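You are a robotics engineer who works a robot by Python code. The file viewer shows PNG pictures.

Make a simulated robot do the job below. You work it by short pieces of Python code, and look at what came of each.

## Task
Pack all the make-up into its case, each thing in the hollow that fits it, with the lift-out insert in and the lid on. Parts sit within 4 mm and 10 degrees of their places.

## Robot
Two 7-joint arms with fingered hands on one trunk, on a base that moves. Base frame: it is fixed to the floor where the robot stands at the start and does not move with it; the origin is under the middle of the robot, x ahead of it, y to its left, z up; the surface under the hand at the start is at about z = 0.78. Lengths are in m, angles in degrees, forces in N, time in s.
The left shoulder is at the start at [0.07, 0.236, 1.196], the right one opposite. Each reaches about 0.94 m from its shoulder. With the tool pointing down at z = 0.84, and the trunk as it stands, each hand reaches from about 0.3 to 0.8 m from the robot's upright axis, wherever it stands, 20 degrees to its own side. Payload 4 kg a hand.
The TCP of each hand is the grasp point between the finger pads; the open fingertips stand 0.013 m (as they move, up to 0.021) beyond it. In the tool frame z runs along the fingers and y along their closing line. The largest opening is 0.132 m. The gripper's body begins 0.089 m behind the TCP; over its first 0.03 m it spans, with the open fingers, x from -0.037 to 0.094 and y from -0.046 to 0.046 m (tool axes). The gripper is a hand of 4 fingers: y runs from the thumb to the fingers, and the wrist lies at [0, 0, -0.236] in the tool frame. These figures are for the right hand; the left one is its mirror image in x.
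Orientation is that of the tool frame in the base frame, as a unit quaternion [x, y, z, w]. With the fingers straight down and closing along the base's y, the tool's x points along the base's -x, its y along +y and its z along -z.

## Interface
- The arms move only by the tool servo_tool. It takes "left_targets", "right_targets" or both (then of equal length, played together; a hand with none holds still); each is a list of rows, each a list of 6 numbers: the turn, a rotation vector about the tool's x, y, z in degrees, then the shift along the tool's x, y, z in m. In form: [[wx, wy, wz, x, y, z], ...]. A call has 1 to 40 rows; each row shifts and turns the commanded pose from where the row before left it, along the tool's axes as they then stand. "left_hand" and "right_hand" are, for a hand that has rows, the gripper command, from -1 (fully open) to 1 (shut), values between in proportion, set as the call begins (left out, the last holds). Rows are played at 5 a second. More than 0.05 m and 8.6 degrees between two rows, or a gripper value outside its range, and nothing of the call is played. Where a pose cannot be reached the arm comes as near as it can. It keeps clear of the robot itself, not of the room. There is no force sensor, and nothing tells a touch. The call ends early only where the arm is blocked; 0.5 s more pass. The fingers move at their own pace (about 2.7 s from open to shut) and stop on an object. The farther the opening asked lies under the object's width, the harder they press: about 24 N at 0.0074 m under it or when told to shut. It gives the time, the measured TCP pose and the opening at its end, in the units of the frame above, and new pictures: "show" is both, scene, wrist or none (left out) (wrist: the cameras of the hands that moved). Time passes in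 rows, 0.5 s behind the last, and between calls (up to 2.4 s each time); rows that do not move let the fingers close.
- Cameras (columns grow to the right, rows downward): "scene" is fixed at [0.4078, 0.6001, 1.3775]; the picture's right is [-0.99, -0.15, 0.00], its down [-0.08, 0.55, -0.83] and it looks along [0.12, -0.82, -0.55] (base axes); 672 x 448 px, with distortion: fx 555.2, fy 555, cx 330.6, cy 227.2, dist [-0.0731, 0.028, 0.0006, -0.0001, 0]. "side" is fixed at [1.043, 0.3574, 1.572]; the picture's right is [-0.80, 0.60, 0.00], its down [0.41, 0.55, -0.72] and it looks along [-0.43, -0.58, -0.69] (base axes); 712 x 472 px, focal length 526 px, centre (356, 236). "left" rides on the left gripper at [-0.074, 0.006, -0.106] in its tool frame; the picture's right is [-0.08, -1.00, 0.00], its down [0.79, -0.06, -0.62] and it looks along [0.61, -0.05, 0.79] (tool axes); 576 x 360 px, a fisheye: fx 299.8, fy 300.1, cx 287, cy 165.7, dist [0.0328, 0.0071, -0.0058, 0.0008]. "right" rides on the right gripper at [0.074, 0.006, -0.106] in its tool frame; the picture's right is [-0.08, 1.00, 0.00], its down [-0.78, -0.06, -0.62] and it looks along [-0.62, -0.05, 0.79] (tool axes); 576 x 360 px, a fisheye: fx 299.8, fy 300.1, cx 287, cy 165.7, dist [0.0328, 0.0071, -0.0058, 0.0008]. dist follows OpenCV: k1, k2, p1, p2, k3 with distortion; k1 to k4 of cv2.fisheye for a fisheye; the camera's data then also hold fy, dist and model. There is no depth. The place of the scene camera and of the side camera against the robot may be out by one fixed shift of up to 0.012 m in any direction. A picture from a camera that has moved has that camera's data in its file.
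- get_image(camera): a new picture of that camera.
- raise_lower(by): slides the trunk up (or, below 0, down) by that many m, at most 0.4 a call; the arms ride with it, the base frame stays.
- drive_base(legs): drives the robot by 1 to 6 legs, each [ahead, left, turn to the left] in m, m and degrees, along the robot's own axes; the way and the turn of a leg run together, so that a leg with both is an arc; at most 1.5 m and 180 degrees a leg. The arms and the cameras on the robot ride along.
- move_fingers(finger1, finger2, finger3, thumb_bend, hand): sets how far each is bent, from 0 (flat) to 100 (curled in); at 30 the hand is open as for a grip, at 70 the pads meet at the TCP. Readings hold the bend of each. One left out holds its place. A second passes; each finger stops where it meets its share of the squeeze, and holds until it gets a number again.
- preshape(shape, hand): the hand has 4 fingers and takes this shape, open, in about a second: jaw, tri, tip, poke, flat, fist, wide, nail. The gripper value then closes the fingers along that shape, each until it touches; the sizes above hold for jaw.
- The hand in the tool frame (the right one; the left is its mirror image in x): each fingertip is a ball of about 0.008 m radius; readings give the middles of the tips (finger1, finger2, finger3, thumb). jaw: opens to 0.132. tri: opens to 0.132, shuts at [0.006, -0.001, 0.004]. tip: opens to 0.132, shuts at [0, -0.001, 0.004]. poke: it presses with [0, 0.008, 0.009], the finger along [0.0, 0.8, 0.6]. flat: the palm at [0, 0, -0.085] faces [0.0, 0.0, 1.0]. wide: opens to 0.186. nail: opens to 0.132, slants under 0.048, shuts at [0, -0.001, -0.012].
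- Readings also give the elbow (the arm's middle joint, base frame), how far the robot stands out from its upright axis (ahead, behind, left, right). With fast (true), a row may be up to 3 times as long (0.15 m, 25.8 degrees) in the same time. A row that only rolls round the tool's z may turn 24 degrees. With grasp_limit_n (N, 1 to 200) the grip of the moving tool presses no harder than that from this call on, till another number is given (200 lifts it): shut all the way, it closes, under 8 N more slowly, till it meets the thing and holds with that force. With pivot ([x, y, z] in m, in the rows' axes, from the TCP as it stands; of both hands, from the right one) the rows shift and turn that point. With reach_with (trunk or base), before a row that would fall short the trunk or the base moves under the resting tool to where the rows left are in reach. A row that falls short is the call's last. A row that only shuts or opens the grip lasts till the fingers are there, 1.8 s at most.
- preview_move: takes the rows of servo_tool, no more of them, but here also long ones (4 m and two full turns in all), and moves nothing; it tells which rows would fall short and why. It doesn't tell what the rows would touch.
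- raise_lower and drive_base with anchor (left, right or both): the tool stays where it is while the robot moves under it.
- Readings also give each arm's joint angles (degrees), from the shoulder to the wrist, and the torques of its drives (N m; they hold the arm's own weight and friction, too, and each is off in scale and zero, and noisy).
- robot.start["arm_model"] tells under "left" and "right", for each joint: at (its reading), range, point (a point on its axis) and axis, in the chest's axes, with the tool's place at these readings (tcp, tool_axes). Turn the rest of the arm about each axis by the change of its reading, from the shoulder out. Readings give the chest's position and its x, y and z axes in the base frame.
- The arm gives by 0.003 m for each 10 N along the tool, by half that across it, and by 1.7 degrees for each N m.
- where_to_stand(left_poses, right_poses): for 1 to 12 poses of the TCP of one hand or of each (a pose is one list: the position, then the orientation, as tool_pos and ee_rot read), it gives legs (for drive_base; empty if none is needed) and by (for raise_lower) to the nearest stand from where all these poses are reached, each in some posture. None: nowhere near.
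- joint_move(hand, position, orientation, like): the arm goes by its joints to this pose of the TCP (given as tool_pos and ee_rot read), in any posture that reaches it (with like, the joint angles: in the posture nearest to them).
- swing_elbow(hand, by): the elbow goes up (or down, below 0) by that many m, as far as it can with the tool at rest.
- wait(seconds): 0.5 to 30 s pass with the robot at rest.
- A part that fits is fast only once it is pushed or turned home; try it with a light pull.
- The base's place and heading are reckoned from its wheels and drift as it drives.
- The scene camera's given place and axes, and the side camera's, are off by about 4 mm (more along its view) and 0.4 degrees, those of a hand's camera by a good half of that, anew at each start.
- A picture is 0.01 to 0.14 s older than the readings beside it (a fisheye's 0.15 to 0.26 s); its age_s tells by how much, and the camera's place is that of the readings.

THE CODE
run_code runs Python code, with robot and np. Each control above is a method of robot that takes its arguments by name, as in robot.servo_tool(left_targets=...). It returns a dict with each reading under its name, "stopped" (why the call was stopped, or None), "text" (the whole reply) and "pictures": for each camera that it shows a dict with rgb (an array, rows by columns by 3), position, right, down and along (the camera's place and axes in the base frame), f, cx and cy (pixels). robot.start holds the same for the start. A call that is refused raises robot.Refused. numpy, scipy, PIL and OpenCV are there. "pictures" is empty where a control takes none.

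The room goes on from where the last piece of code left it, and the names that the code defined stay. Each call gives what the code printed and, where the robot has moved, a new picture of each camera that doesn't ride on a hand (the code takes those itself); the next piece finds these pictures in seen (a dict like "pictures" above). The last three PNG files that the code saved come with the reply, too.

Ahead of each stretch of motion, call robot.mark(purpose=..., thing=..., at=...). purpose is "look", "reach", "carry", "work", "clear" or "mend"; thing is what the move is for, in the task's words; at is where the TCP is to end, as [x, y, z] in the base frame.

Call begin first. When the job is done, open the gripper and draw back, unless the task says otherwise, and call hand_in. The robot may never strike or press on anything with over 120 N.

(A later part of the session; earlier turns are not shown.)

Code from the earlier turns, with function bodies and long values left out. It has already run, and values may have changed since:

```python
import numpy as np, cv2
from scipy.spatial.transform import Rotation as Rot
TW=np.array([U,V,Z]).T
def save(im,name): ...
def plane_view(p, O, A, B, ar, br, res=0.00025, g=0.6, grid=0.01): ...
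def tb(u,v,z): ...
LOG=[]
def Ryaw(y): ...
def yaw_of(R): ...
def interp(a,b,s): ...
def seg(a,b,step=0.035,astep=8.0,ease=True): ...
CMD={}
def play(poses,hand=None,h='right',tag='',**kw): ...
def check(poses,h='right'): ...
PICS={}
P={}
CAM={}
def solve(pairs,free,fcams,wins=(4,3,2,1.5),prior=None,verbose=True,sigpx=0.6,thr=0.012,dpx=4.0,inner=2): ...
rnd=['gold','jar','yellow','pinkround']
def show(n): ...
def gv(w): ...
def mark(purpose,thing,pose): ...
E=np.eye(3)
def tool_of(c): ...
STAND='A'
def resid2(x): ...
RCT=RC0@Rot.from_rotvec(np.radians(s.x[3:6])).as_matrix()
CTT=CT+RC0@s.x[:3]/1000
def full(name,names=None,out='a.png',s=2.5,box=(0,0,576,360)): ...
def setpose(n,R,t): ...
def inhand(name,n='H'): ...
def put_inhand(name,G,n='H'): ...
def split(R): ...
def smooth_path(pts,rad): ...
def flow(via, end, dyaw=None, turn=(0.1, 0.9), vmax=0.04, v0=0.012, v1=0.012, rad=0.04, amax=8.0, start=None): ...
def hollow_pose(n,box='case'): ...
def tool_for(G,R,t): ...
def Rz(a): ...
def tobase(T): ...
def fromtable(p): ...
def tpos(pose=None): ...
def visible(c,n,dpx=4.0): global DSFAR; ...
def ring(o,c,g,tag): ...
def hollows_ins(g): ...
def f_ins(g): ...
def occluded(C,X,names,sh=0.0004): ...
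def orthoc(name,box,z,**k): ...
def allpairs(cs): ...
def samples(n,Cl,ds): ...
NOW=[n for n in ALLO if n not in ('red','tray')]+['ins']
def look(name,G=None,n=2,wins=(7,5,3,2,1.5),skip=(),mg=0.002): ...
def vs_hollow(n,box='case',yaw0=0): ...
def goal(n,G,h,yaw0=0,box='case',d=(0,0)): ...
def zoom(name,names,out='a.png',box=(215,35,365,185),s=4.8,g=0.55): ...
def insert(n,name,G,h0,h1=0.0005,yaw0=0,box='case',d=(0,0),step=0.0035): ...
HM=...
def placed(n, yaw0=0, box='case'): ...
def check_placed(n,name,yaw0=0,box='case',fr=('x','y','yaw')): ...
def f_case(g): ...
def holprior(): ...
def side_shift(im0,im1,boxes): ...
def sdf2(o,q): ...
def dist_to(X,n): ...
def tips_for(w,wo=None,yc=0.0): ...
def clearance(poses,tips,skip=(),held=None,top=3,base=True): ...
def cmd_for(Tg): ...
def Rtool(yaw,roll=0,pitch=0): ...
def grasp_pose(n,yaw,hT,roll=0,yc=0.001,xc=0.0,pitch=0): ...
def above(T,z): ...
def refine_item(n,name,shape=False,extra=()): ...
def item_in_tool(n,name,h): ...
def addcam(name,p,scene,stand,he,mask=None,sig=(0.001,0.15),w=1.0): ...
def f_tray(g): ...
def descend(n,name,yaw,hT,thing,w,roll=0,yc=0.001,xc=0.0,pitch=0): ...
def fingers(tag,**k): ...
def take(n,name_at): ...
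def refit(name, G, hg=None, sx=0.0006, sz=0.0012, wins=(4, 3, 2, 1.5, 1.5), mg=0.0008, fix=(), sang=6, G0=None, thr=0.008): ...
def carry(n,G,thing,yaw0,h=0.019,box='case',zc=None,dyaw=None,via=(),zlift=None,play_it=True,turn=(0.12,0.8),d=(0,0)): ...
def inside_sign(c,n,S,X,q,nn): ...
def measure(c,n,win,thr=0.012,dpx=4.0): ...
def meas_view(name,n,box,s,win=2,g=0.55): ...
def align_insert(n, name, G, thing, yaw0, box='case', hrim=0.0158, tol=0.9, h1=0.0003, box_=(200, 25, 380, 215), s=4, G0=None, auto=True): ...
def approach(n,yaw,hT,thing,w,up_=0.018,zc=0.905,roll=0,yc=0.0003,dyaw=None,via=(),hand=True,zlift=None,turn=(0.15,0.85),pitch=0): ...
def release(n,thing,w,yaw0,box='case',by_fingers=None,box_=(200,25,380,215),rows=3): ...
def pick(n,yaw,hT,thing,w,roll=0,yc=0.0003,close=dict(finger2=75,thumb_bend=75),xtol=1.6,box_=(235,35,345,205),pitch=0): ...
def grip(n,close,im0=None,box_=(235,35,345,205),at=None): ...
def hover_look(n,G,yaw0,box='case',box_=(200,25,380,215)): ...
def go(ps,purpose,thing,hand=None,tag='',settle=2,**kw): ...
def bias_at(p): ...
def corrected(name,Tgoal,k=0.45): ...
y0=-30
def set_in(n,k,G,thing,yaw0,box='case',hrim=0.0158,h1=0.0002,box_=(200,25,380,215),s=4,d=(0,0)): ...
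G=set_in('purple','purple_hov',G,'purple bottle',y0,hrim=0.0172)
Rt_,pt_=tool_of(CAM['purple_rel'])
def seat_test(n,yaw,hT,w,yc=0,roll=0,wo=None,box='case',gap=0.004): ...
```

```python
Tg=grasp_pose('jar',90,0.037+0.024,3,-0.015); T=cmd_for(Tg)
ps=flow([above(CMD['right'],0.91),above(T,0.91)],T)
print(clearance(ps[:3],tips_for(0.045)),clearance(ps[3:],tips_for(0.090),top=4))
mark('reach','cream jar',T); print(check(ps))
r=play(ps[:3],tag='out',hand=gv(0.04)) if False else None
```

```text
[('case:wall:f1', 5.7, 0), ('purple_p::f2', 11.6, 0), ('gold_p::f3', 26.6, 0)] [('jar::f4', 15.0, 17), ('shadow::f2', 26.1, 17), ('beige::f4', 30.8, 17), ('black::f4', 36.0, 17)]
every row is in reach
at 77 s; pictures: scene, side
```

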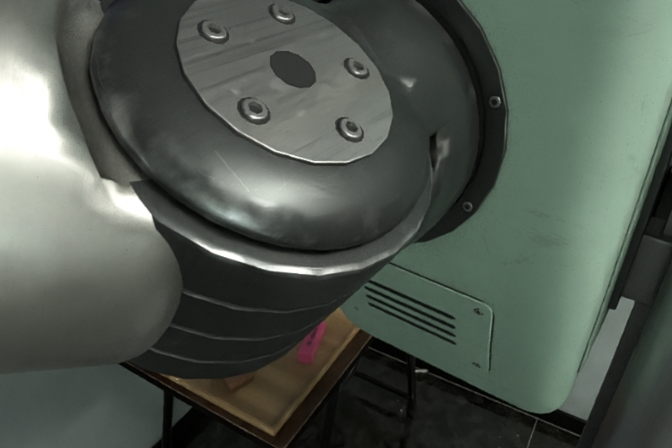

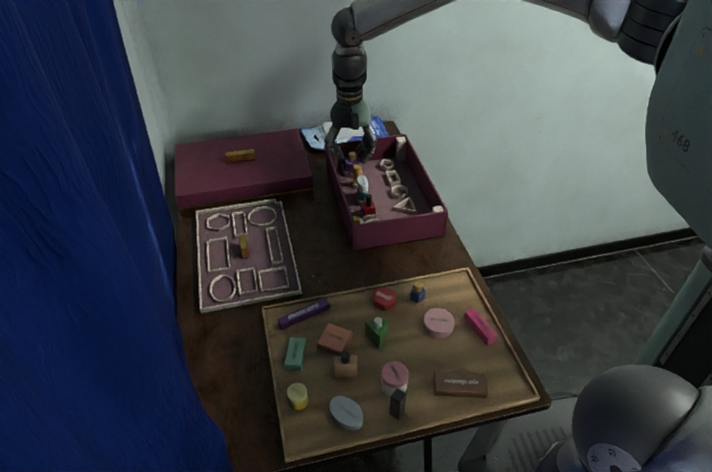

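```python
r=go(ps,'reach','cream jar',tag='pre jar',settle=0)
r=fingers('thumb out',thumb_bend=43)
look('jar_pre',skip=('jar',)); refine_item('jar','jar_pre',True); item_in_tool('jar','jar_pre',0.032); full('jar_pre')
```

```text
pre jar t=82.1 read-cmd mm [1.6 0.4 0.4] deg [-0.27  0.03  0.04] open 0.0315 q [90.2, 10.9, -113.9, 97.2, -65.8, -5.7, -9.4] chest z 1.2856
{"right joints allow a turn about the tool's z of": [190.0, -180.0]}
thumb out t 83.4 [[22.4, 24.7, 5.1], [-0.3, 23.8, 5.4], [-22.9, 24.0, 5.5], [-0.3, -51.9, 4.7]] [60.0, 60.0, 60.0, 47.0] 0.0645
jar_pre cam in read tool [  75.7    6.4 -105.4] in cmd tool [  73.9    5.3 -105.2] rot [-0.13 -0.03 -0.1 ]
jar_pre dC mm [ 0.6  1.2 -0.9] dR [0.36 0.01 0.05] n 718 med 0.49
jar {'x': 656.7, 'y': 293.3, 'yaw': 0.0, 'a': 43.7, 'h': 27.1, 'c': 43.1, 'H': 39.3}
(144, 152, 0.2553282963933468)
jar in tool mm [  1.9 -13.8  27.3] tool yaw 90.1 tool z [ 0.052  0.01  -0.999]
at 83 s; pictures: scene, side, a.png
```

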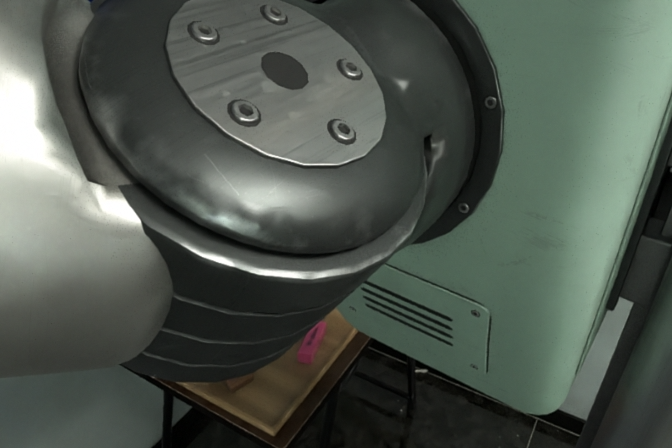

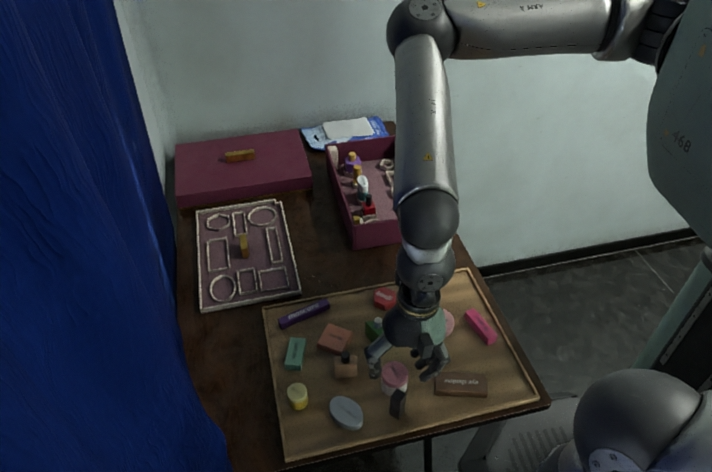

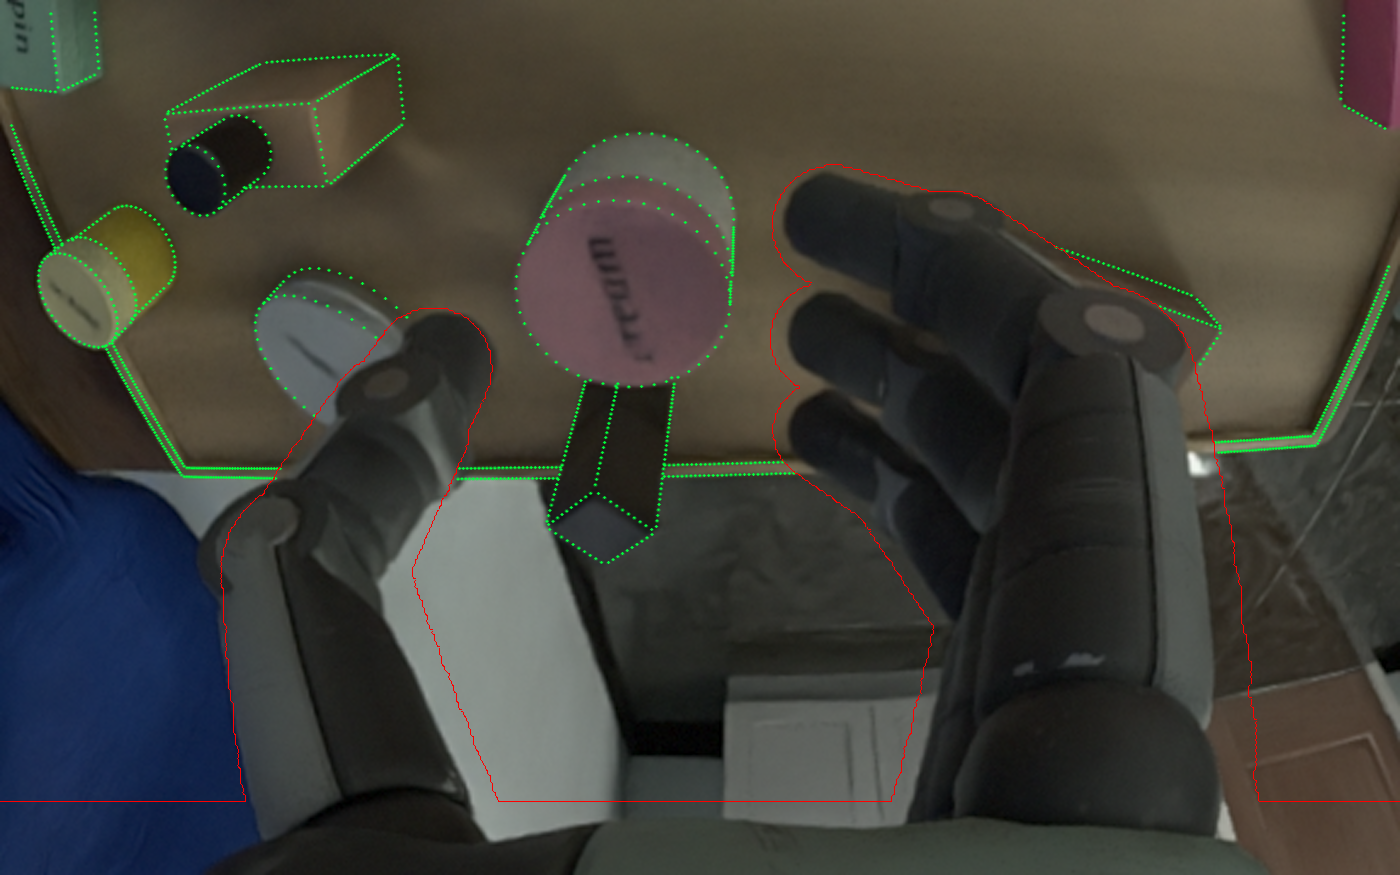

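```python
def profile(name):
    pc=dict(CAM[name]); pc['R'],pc['C']=RCT,CTT; pc['rgb']=pc['rgbf']
    return plane_view(pc,E[0]*0.0105,E[1],E[2],(-0.085,-0.005),(-0.10,0.02),res=0.0002,g=0.5)
save(np.hstack([profile('r3'),profile('jar_pre'),profile('red_pre'),profile('purple_grip')]),'a.png')
for k in ('r3','jar_pre','red_pre','purple_grip'): print(PICS[k]['read']['right_fingertips'][3])
```

```text
[-0.0006, -0.0745, 0.0044]
[-0.0003, -0.0519, 0.0047]
[0.0, -0.0308, 0.0028]
[-0.0004, -0.0133, 0.0041]
at 83 s; pictures: a.png
```

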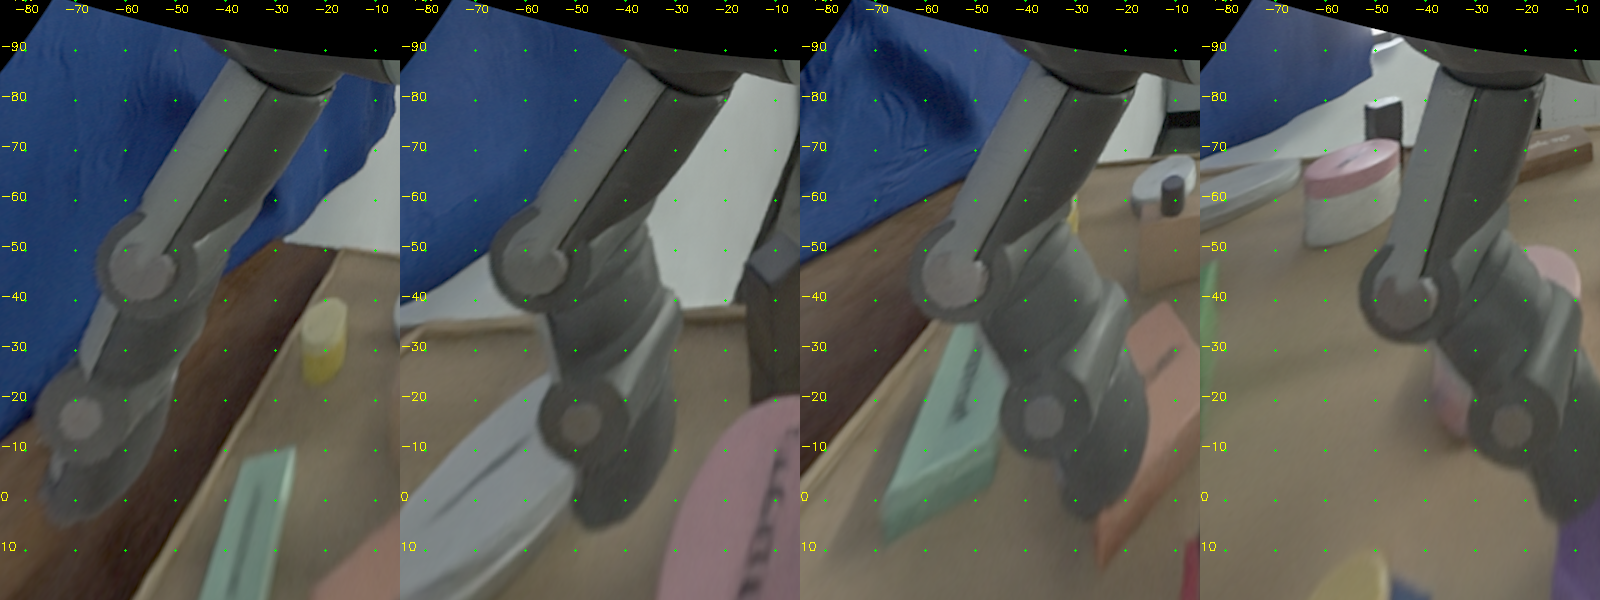

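```python
HM['t']=np.array([[75,56,-46.5,69,-16.5],[58,58,-47.5,56.5,-15],[47,57.5,-47,48.5,-15.5],[31,53.5,-45,36,-16.5],[13.3,43,-40.5,23,-15],[8,40,-40,19,-15]])/1000
T=corrected('jar_pre',grasp_pose('jar',90,0.0365,3,-0.0165)); ps=seg(CMD['right'],T,0.008)
tp=np.array(LOG[-1]['right_fingertips']); tp[3,1]=-0.056; print(clearance(ps,tp))
r=go(ps,'reach','cream jar',tag='at jar',settle=3); print(r['right_fingertips'],r['right_bend'])
look('jar_at',skip=('jar',)); refine_item('jar','jar_at',True,extra=('jar_pre',)); v=item_in_tool('jar','jar_at',0.0315)
bx=(180,35,340,205); im0=meas_view('jar_at','jar',bx,4.5); save(im0,'a.png')
if abs(v[0])<0.002: G,G0=grip('jar',dict(finger2=76,thumb_bend=60),im0,bx)
```

```text
[('jar::f4', 6.5, 3), ('jar::f2', 12.6, 0), ('shadow::f3', 15.7, 3)]
at jar t=85.1 read-cmd mm [-0.5  1.3 -0.5] deg [-0.07  0.31 -0.02] open 0.0673 q [87.8, 9.9, -115.4, 95.1, -64.4, -7.5, -10.4] chest z 1.2856
{"right joints allow a turn about the tool's z of": [190.0, -180.0]}
[[0.0224, 0.0247, 0.0051], [-0.0003, 0.0238, 0.0054], [-0.0229, 0.024, 0.0055], [0.0005, -0.0545, 0.0044]] [60.0, 60.0, 60.0, 44.0]
jar_at cam in read tool [  74.6    4.9 -107.3] in cmd tool [  72.7    5.3 -107.2] rot [-0.1   0.29 -0.15]
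jar_at dC mm [-0.6  0.9 -0.2] dR [ 0.45 -0.14  0.02] n 639 med 0.74
jar {'x': 656.5, 'y': 293.4, 'yaw': 0.0, 'a': 43.7, 'h': 26.8, 'c': 43.0, 'H': 39.3}
(140, 155, 0.28370142600578385)
jar in tool mm [  0.5 -17.1   5.6] tool yaw 90.1 tool z [ 0.056  0.001 -0.998]
pinch t 87.0 [[22.4, 24.7, 5.1], [-0.1, 19.9, 5.1], [-22.9, 24.0, 5.5], [-0.3, -36.3, 4.2]] [60.0, 63.0, 60.0, 55.0] 0.0497
jar_grip cam in read tool [  74.6    4.9 -107.3] in cmd tool [  72.8    5.6 -107.5] rot [-0.1   0.29 -0.15]
jar_grip dC mm [-0.   1.1 -0.7] dR [ 0.5  -0.12  0.04] n 616 med 0.76
in hand: bottom [  0.3 -15.   37.1] grip [  0.4 -16.4   5.1] up [ 0.1 -2.5] yaw -89.9 fit [(12, 147, 0.28)] sd z 0.9
at 87 s; pictures: scene, side, a.png
```

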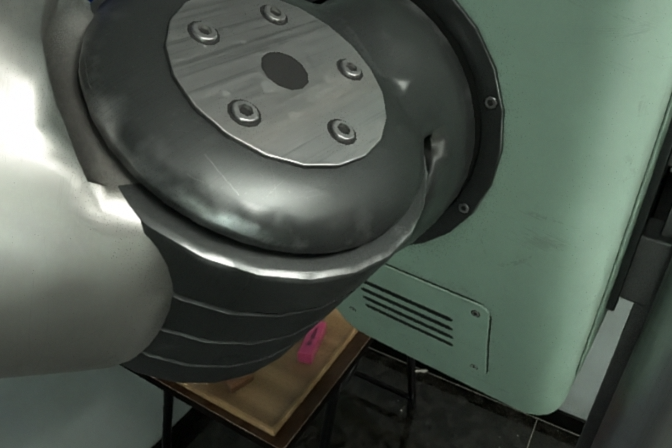

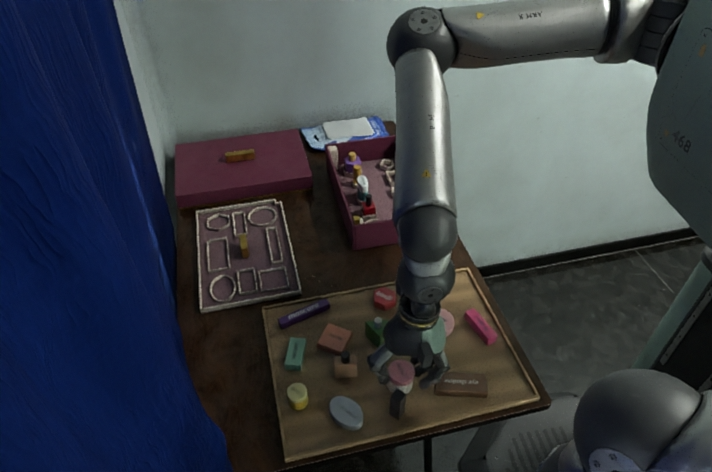

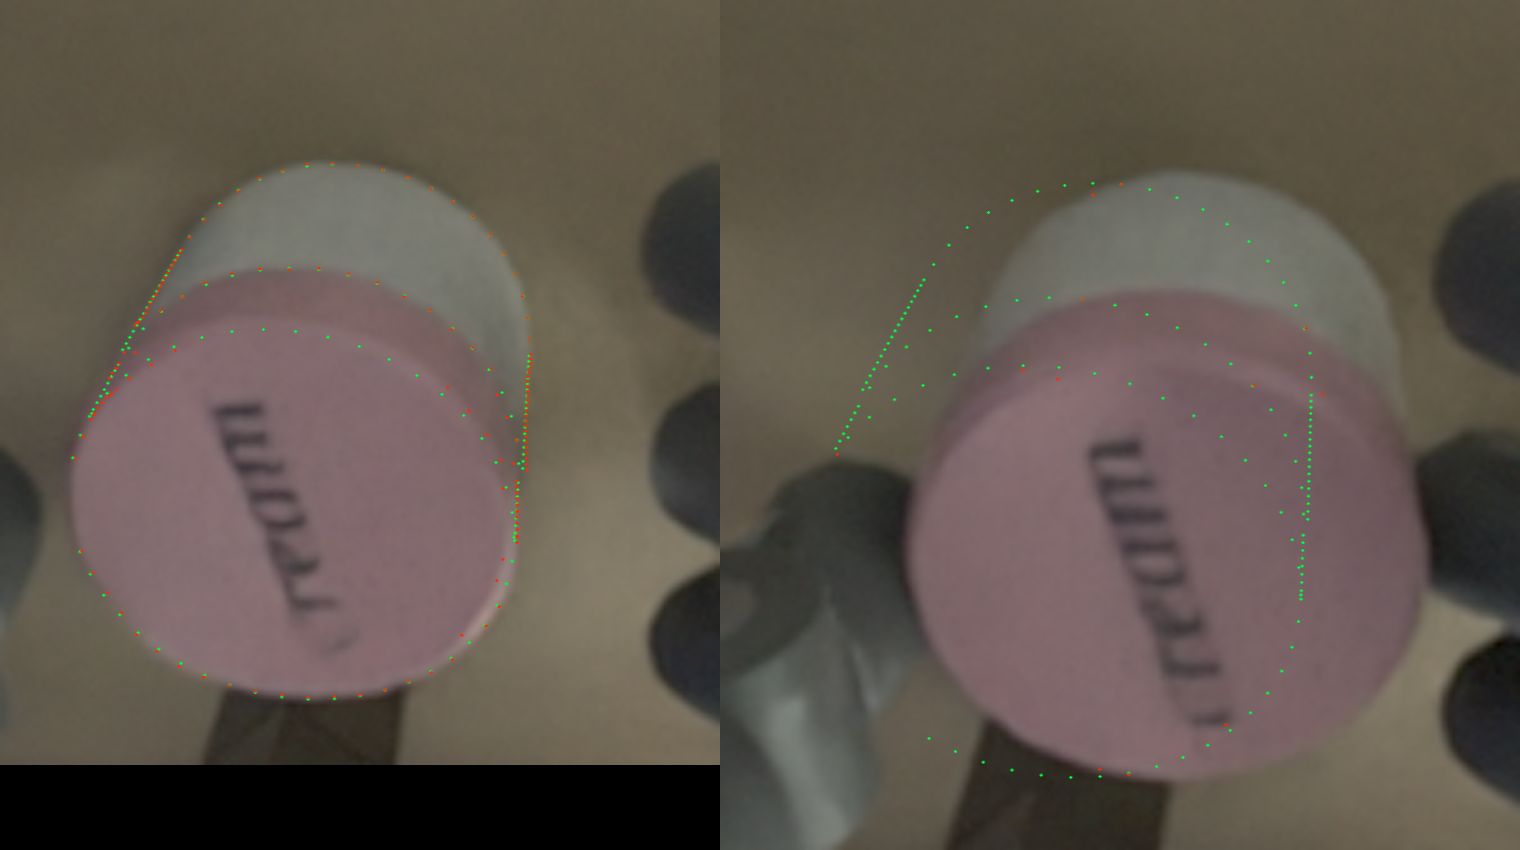

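```python
Gi=(G0[0],G0[1]+[0,0.009,0])
put_inhand('jar_grip',Gi); solve([('jar_grip',k) for k in NOW],[],['jar_grip'],wins=(3,2,1.5),dpx=3)
G=refit('jar_grip',Gi,sx=0.0012,fix=('yaw',),wins=(6,4,3,2,1.5)); show('H'); save(meas_view('jar_grip','H',bx,5),'a.png')
y0=P['H.yaw']-P['case.yaw']-(yaw_of(TW@tool_of(CAM['jar_grip'])[0])-89.3)
tp=np.array(LOG[-1]['right_fingertips'])
for tilt in (0,1.5,3):
    for dyaw in (0,-4):
        Rh,t=hollow_pose('jar'); Tq=tool_for(G,Rot.from_euler('y',-tilt,degrees=True).as_matrix()@Rh@Rz(y0+dyaw),t+[0,0,0.001]); t2=tp.copy(); t2[3,1]-=0.003
        print(tilt,dyaw,clearance([Tq],tp,base=False,top=1),clearance([Tq],t2,base=False,top=1),np.degrees(split(TW@Tq[0])[1]))
```

```text
jar_grip dC mm [-0.   1.1 -0.7] dR [ 0.5  -0.12  0.05] n 619 med 0.77
in hand: bottom [ 0.9 -6.1 35.8] grip [ 0.7 -6.4  3.7] up [-0.3 -0.4] yaw -89.9 fit [(95, 129, 0.25)] sd z 0.4
H {'x': 647.6, 'y': 293.3, 'z': 785.2, 'yaw': 0.0, 'rx': -0.2, 'ry': -2.8}
0 0 [('case:wall:f4', 1.9, 0)] [('case:wall:f4', 0.4, 0)] [ 0.385 -0.323  0.001]
0 -4 [('case:wall:f3', 1.3, 0)] [('case:wall:f4', 0.5, 0)] [ 0.385 -0.323  0.001]
1.5 0 [('case:wall:f4', 3.9, 0)] [('case:wall:f4', 2.5, 0)] [ 1.885 -0.341  0.006]
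1.5 -4 [('case:wall:f3', 1.4, 0)] [('case:wall:f3', 1.4, 0)] [ 1.88  -0.446  0.007]
3 0 [('case:wall:f3', 4.7, 0)] [('case:wall:f4', 4.5, 0)] [ 3.385 -0.359  0.011]
3 -4 [('case:wall:f3', 1.4, 0)] [('case:wall:f3', 1.4, 0)] [ 3.375 -0.568  0.017]
at 87 s; pictures: a.png
```

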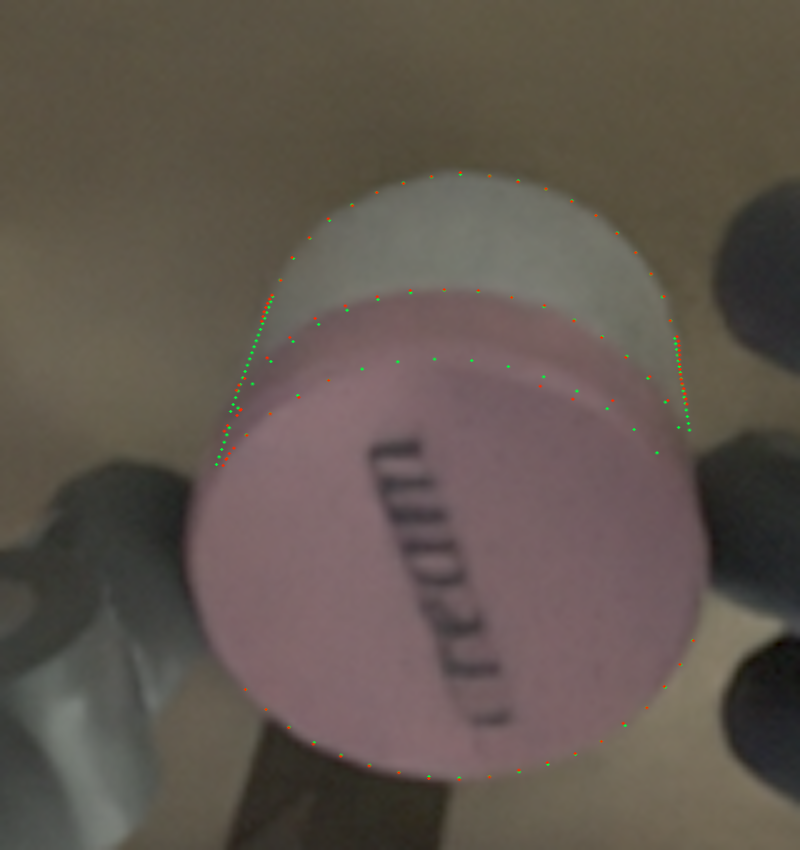

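```python
TILT={}
def goal(n,G,h,yaw0=0,box='case',d=(0,0)):
    Rh,t=hollow_pose(n,box); Rt=TILT.get(n,np.eye(3))
    if n in TILT: t=t-np.r_[(Rt[:2,2])*0.0065,0]+[0,0,0.0008]
    return tool_for(G,Rt@Rh@Rz(yaw0),t+np.array([d[0],d[1],h]))
TILT['jar']=Rot.from_euler('y',-3,degrees=True).as_matrix(); y0+=1
r=carry('jar',G,'cream jar',y0,h=0.0195)
bx=(170,25,360,215); G,d=hover_look('jar',G,y0,box_=bx); full('jar_hov',out='b.png')
```

```text
17 end yaw 90.3 [ 3.4 -0.3  0. ] clear [('case:wall:f3', 4.7, 15), ('case:post:f4', 5.2, 14), ('case:post:held', 14.4, 12), ('black::held', 20.4, 0)]
seated [('case:post:f4', 4.7, 0), ('red_p::f1', 18.6, 0), ('teal_p::f1', 64.4, 0)]
hover jar t=91.7 read-cmd mm [-1.3  1.   0.1] deg [-0.14 -0.01  0.02] open 0.0494 q [96.3, 68.2, -122.9, 109.5, -60.4, -8.1, -56.4] chest z 1.2836
{"right joints allow a turn about the tool's z of": [230.0, -120.0]}
jar_hov cam in read tool [  74.4    7.  -105.7] in cmd tool [  73.4    8.1 -105.8] rot [-0.03 -0.22  0.09]
jar_hov dC mm [-1.4  0.2 -0.2] dR [-0.16 -0.09  0.07] n 1364 med 0.46
in hand: bottom [ 1.1 -5.8 35.7] grip [ 1.4 -6.4  5. ] up [ 0.6 -1. ] yaw -89.9 fit [(115, 135, 0.21)] sd z 0.3
jar vs hollow mm [-1.8  0.9 19.9] yaw -0.0 tilt 1.2 -2.6
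at 92 s; pictures: scene, side, a.png, b.png
```

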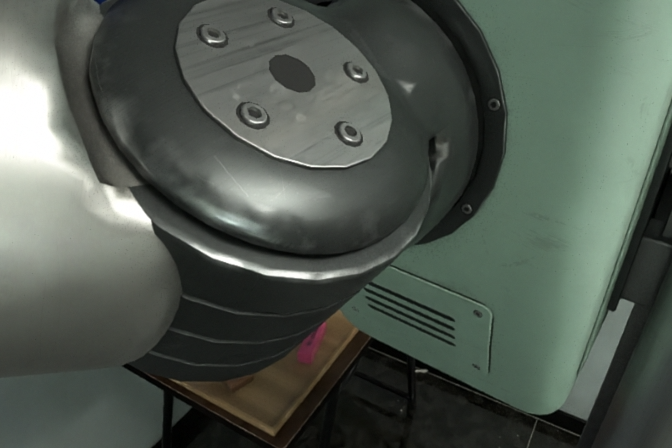

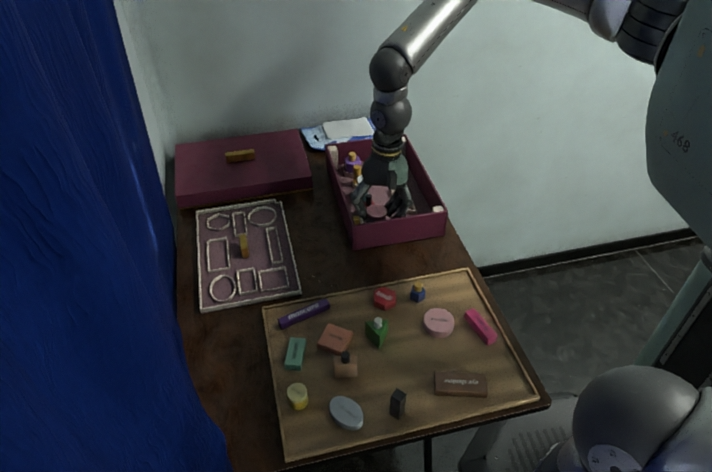

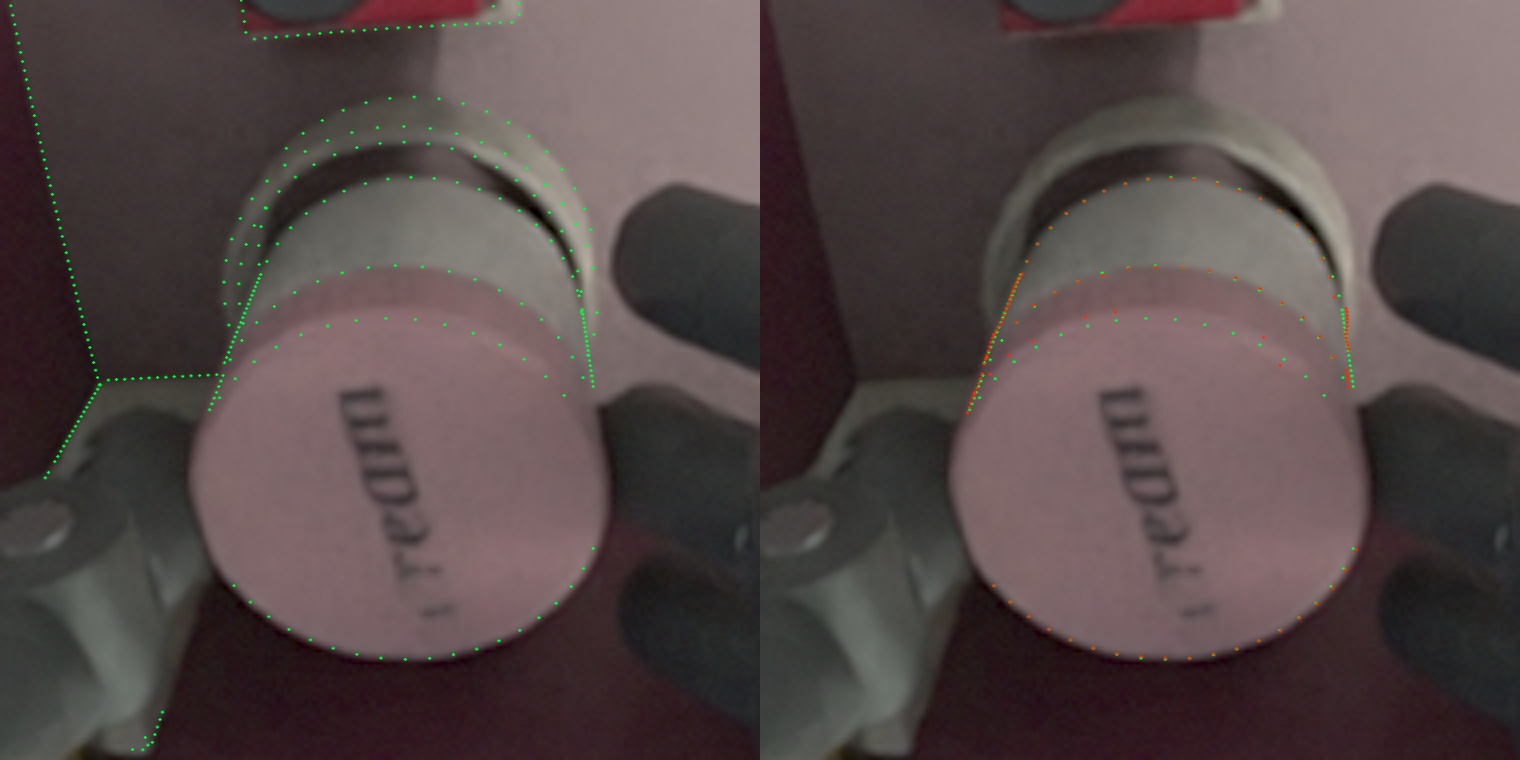

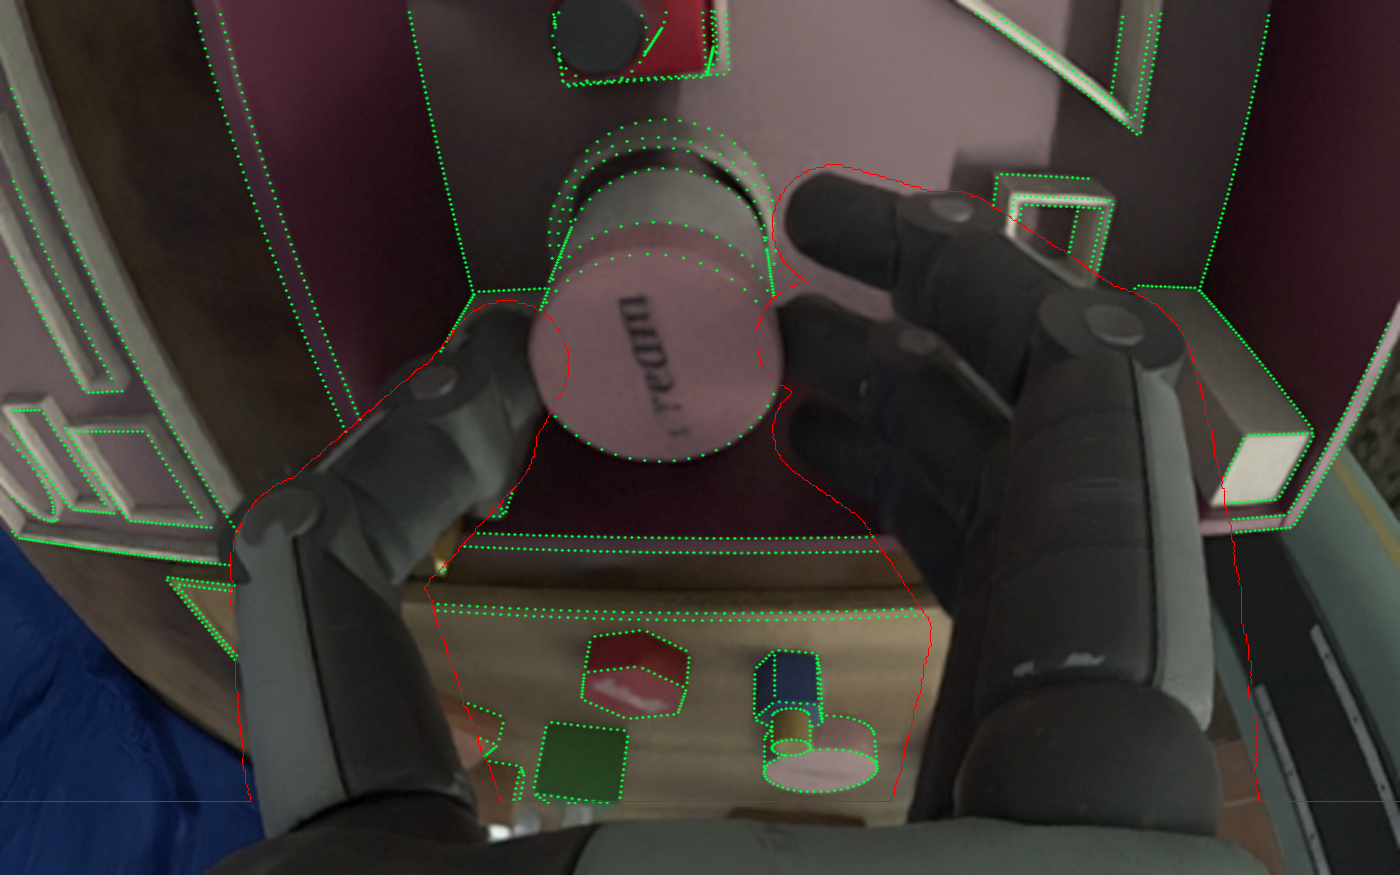

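```python
def align_insert(n,name,G,thing,yaw0,box='case',hrim=0.0158,tol=1.2,h1=0.0002,box_=(200,25,380,215),s=4,G0=None,auto=True,k_=0.6):
    T=corrected(name,goal(n,G,hrim,yaw0,box),k_); r=go(seg(CMD['right'],T,0.002,1.0,ease=False),'carry',thing,tag='rim '+n,settle=2)
    k=n+'_rim'; i=0
    while k in PICS: i+=1; k=n+'_rim%d'%i
    look(k,G); G=refit(k,G,G0=G0,sang=2,fix=('yaw',) if n in rnd else ()); d=vs_hollow(n,box,yaw0); zoom(k,[box,'H'],'a.png',box_,s)
    if auto and np.abs(d[:2]).max()<tol: G=set_in(n,k,G,thing,yaw0,box,hrim,h1,box_,s)
    else: print('NOT SET IN')
    return G,k
def insert(n,name,G,h0,h1=0.0005,yaw0=0,box='case',d=(0,0),step=0.0035):
    Ta=corrected(name,goal(n,G,h0,yaw0,box,d),0.6); Tb=corrected(name,goal(n,G,h1,yaw0,box,d),0.45)
    Tm=interp(Ta,Tb,0.18)
    return [Ta,Tm]+seg(Tm,Tb,step,ease=False)
G,k=align_insert('jar','jar_hov',G,'cream jar',y0,box_=bx)
```

```text
rim jar t=92.6 read-cmd mm [ 0.5  1.2 -0.2] deg [0.33 0.14 0.05] open 0.0494 q [95.9, 67.6, -123.0, 109.9, -60.1, -10.0, -55.7] chest z 1.2836
{"right joints allow a turn about the tool's z of": [230.0, -120.0]}
jar_rim cam in read tool [  74.3    7.3 -107.4] in cmd tool [  72.8    7.5 -107.3] rot [0.18 0.08 0.03]
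jar_rim dC mm [-0.7  0.6  0.1] dR [-0.05 -0.02  0.01] n 1359 med 0.46
in hand: bottom [ 1.  -5.8 35.7] grip [ 1.4 -6.3  5. ] up [ 0.7 -0.8] yaw -89.9 fit [(119, 135, 0.27)] sd z 0.3
jar vs hollow mm [ 1.   0.7 17.3] yaw -0.0 tilt 0.0 -3.5
in jar t=94.3 read-cmd mm [-0.9  1.3  0.8] deg [-0.11  0.37  0.04] open 0.0494 q [93.7, 66.3, -123.4, 108.1, -58.3, -10.5, -56.2] chest z 1.2836
{"right joints allow a turn about the tool's z of": [230.0, -120.0]}
jar_in cam in read tool [  75.6    5.7 -106. ] in cmd tool [  73.6    6.4 -107.3] rot [-0.02  0.27  0.04]
jar_in dC mm [-0.7  1.7  0.7] dR [-0.08 -0.    0.12] n 1322 med 0.44
if unmoved in the hand: jar vs hollow mm [0.  0.7 1.4] yaw 0.1 tilt -0.2 -3.0
in hand: bottom [ 1.  -5.9 35.9] grip [ 1.5 -6.4  5.2] up [ 0.9 -1. ] yaw -89.9 fit [(117, 125, 0.26)] sd z 0.3
jar vs hollow mm [0.1 0.8 1.3] yaw 0.1 tilt -0.0 -2.8
at 94 s; pictures: scene, side, a.png, b.png
```

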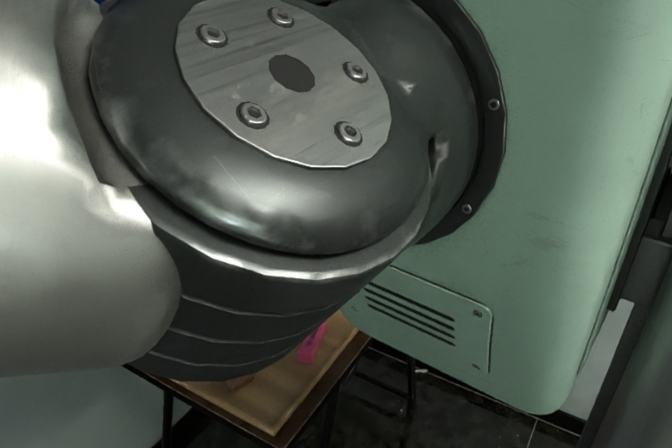

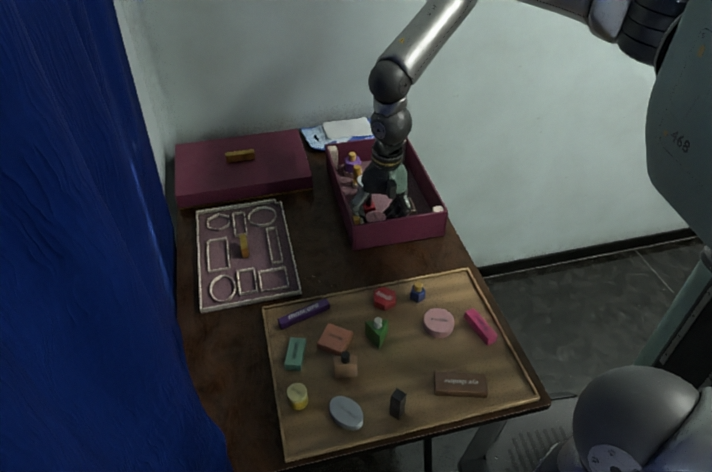

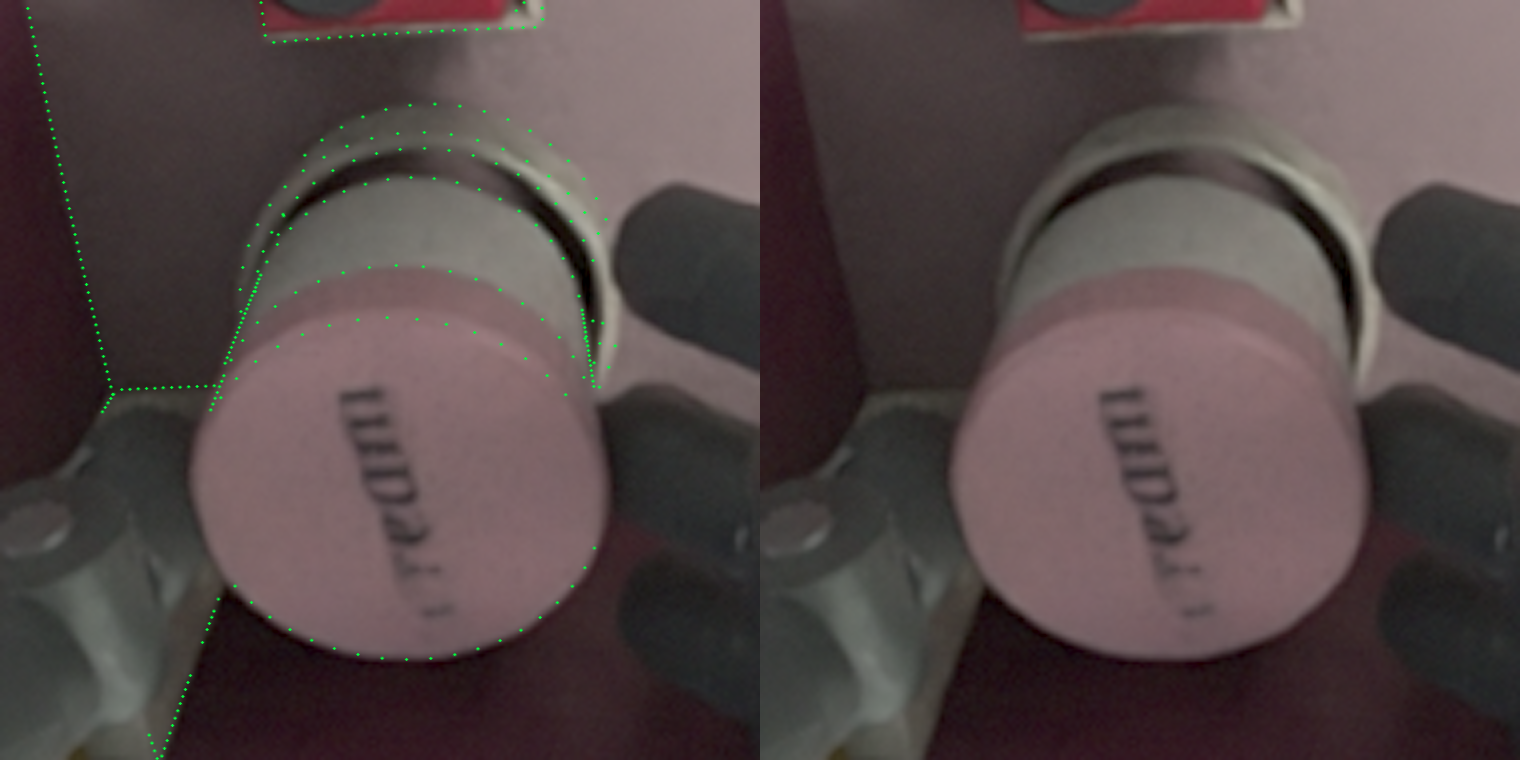

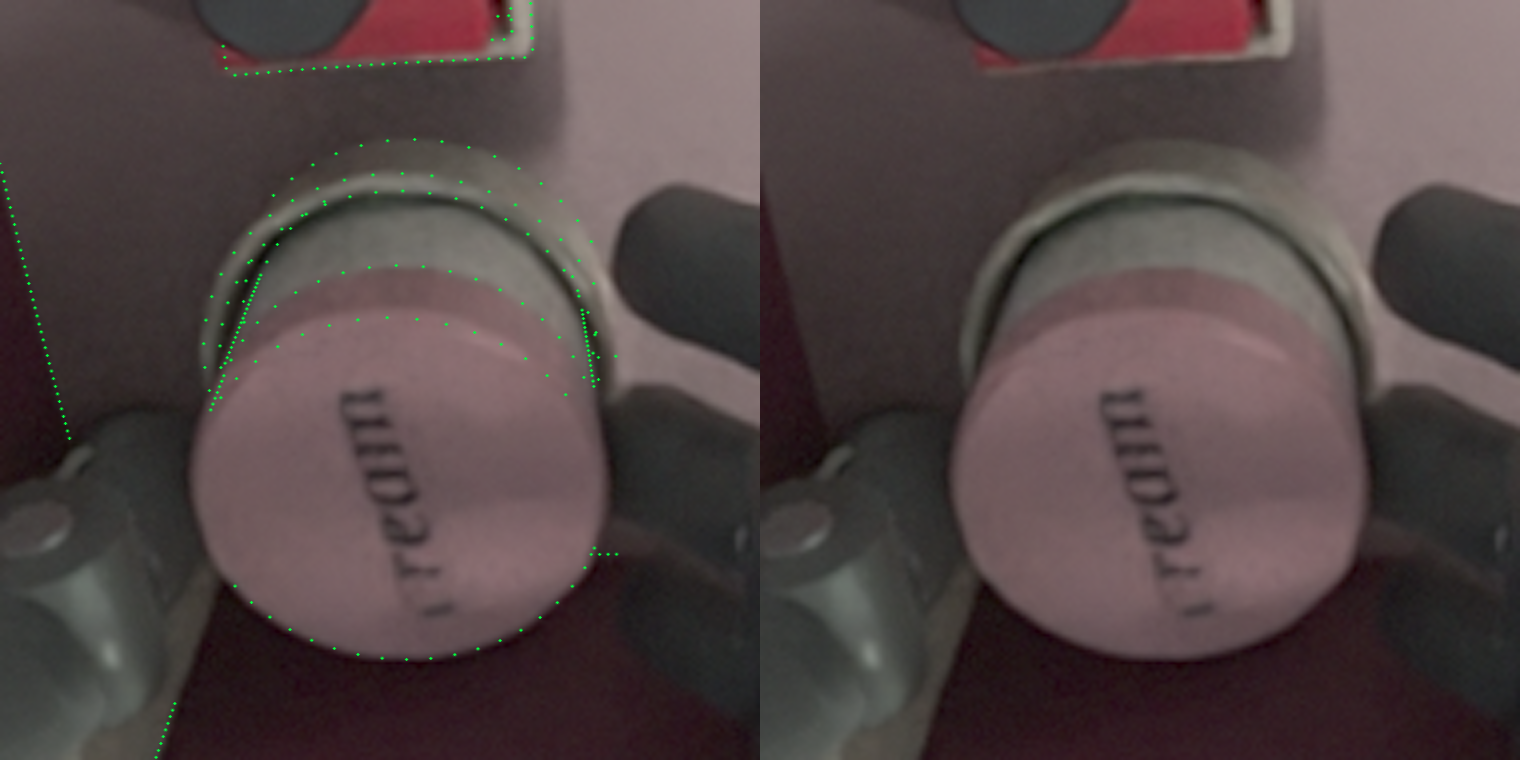

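```python
release('jar','cream jar',0.062,y0,box_=bx,rows=4)
show('yellow')
for yaw in (0,180):
    Tg=grasp_pose('yellow',yaw,0.029,0,0.002); T=cmd_for(Tg); Tu=(T[0],T[1]+[0,0,0.03])
    Rq=Rtool(yaw); Th=tobase((Rq,hollow_pose('yellow')[1]+[0,0,0.029]))
    poses=[(CMD['right'][0],above(CMD['right'],0.9)),(Ryaw((yaw+90)/2),tb(0.7,0.1,0.9)),Tu,T,(T[0],above(T,0.91)),(Th[0],above(Th,0.91)),Th]
    print(yaw,check(poses),clearance([T],tips_for(0.045),skip=('yellow',)))
```

```text
release jar t=96.2 read-cmd mm [-1.   1.2  0.6] deg [-0.11  0.37  0.04] open 0.0626 q [93.7, 66.3, -123.4, 108.1, -58.3, -10.5, -56.2] chest z 1.2836
{"right joints allow a turn about the tool's z of": [230.0, -120.0]}
[[22.9, 39.3, 4.8], [-0.4, 39.3, 6.5], [-23.0, 39.8, 5.7], [-0.1, -41.2, 3.9]]
jar_rel cam in read tool [  75.6    5.7 -106.1] in cmd tool [  73.7    6.5 -107.2] rot [-0.02  0.27  0.05]
jar_rel dC mm [-0.5  1.   0.3] dR [-0.08  0.    0.12] n 1311 med 0.51
jar placed: off mm [-0.5  0.2  0. ] yaw 0.0 tilt 0.0 0.0 [(121, 137, 0.47483696095231354)]
yellow {'x': 816.8, 'y': 283.8, 'yaw': 0.0, 'a': 29.9, 'h': 21.5, 'c': 31.4, 'H': 30.7}
0 every row is in reach [('mint::f4', 16.0, 0), ('oval::f1', 16.3, 0), ('beige::f4', 56.4, 0)]
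180 every row is in reach [('mint::f2', 19.0, 0), ('beige::f3', 34.9, 0), ('oval::f4', 36.9, 0)]
at 96 s; pictures: scene, side, c.png
```

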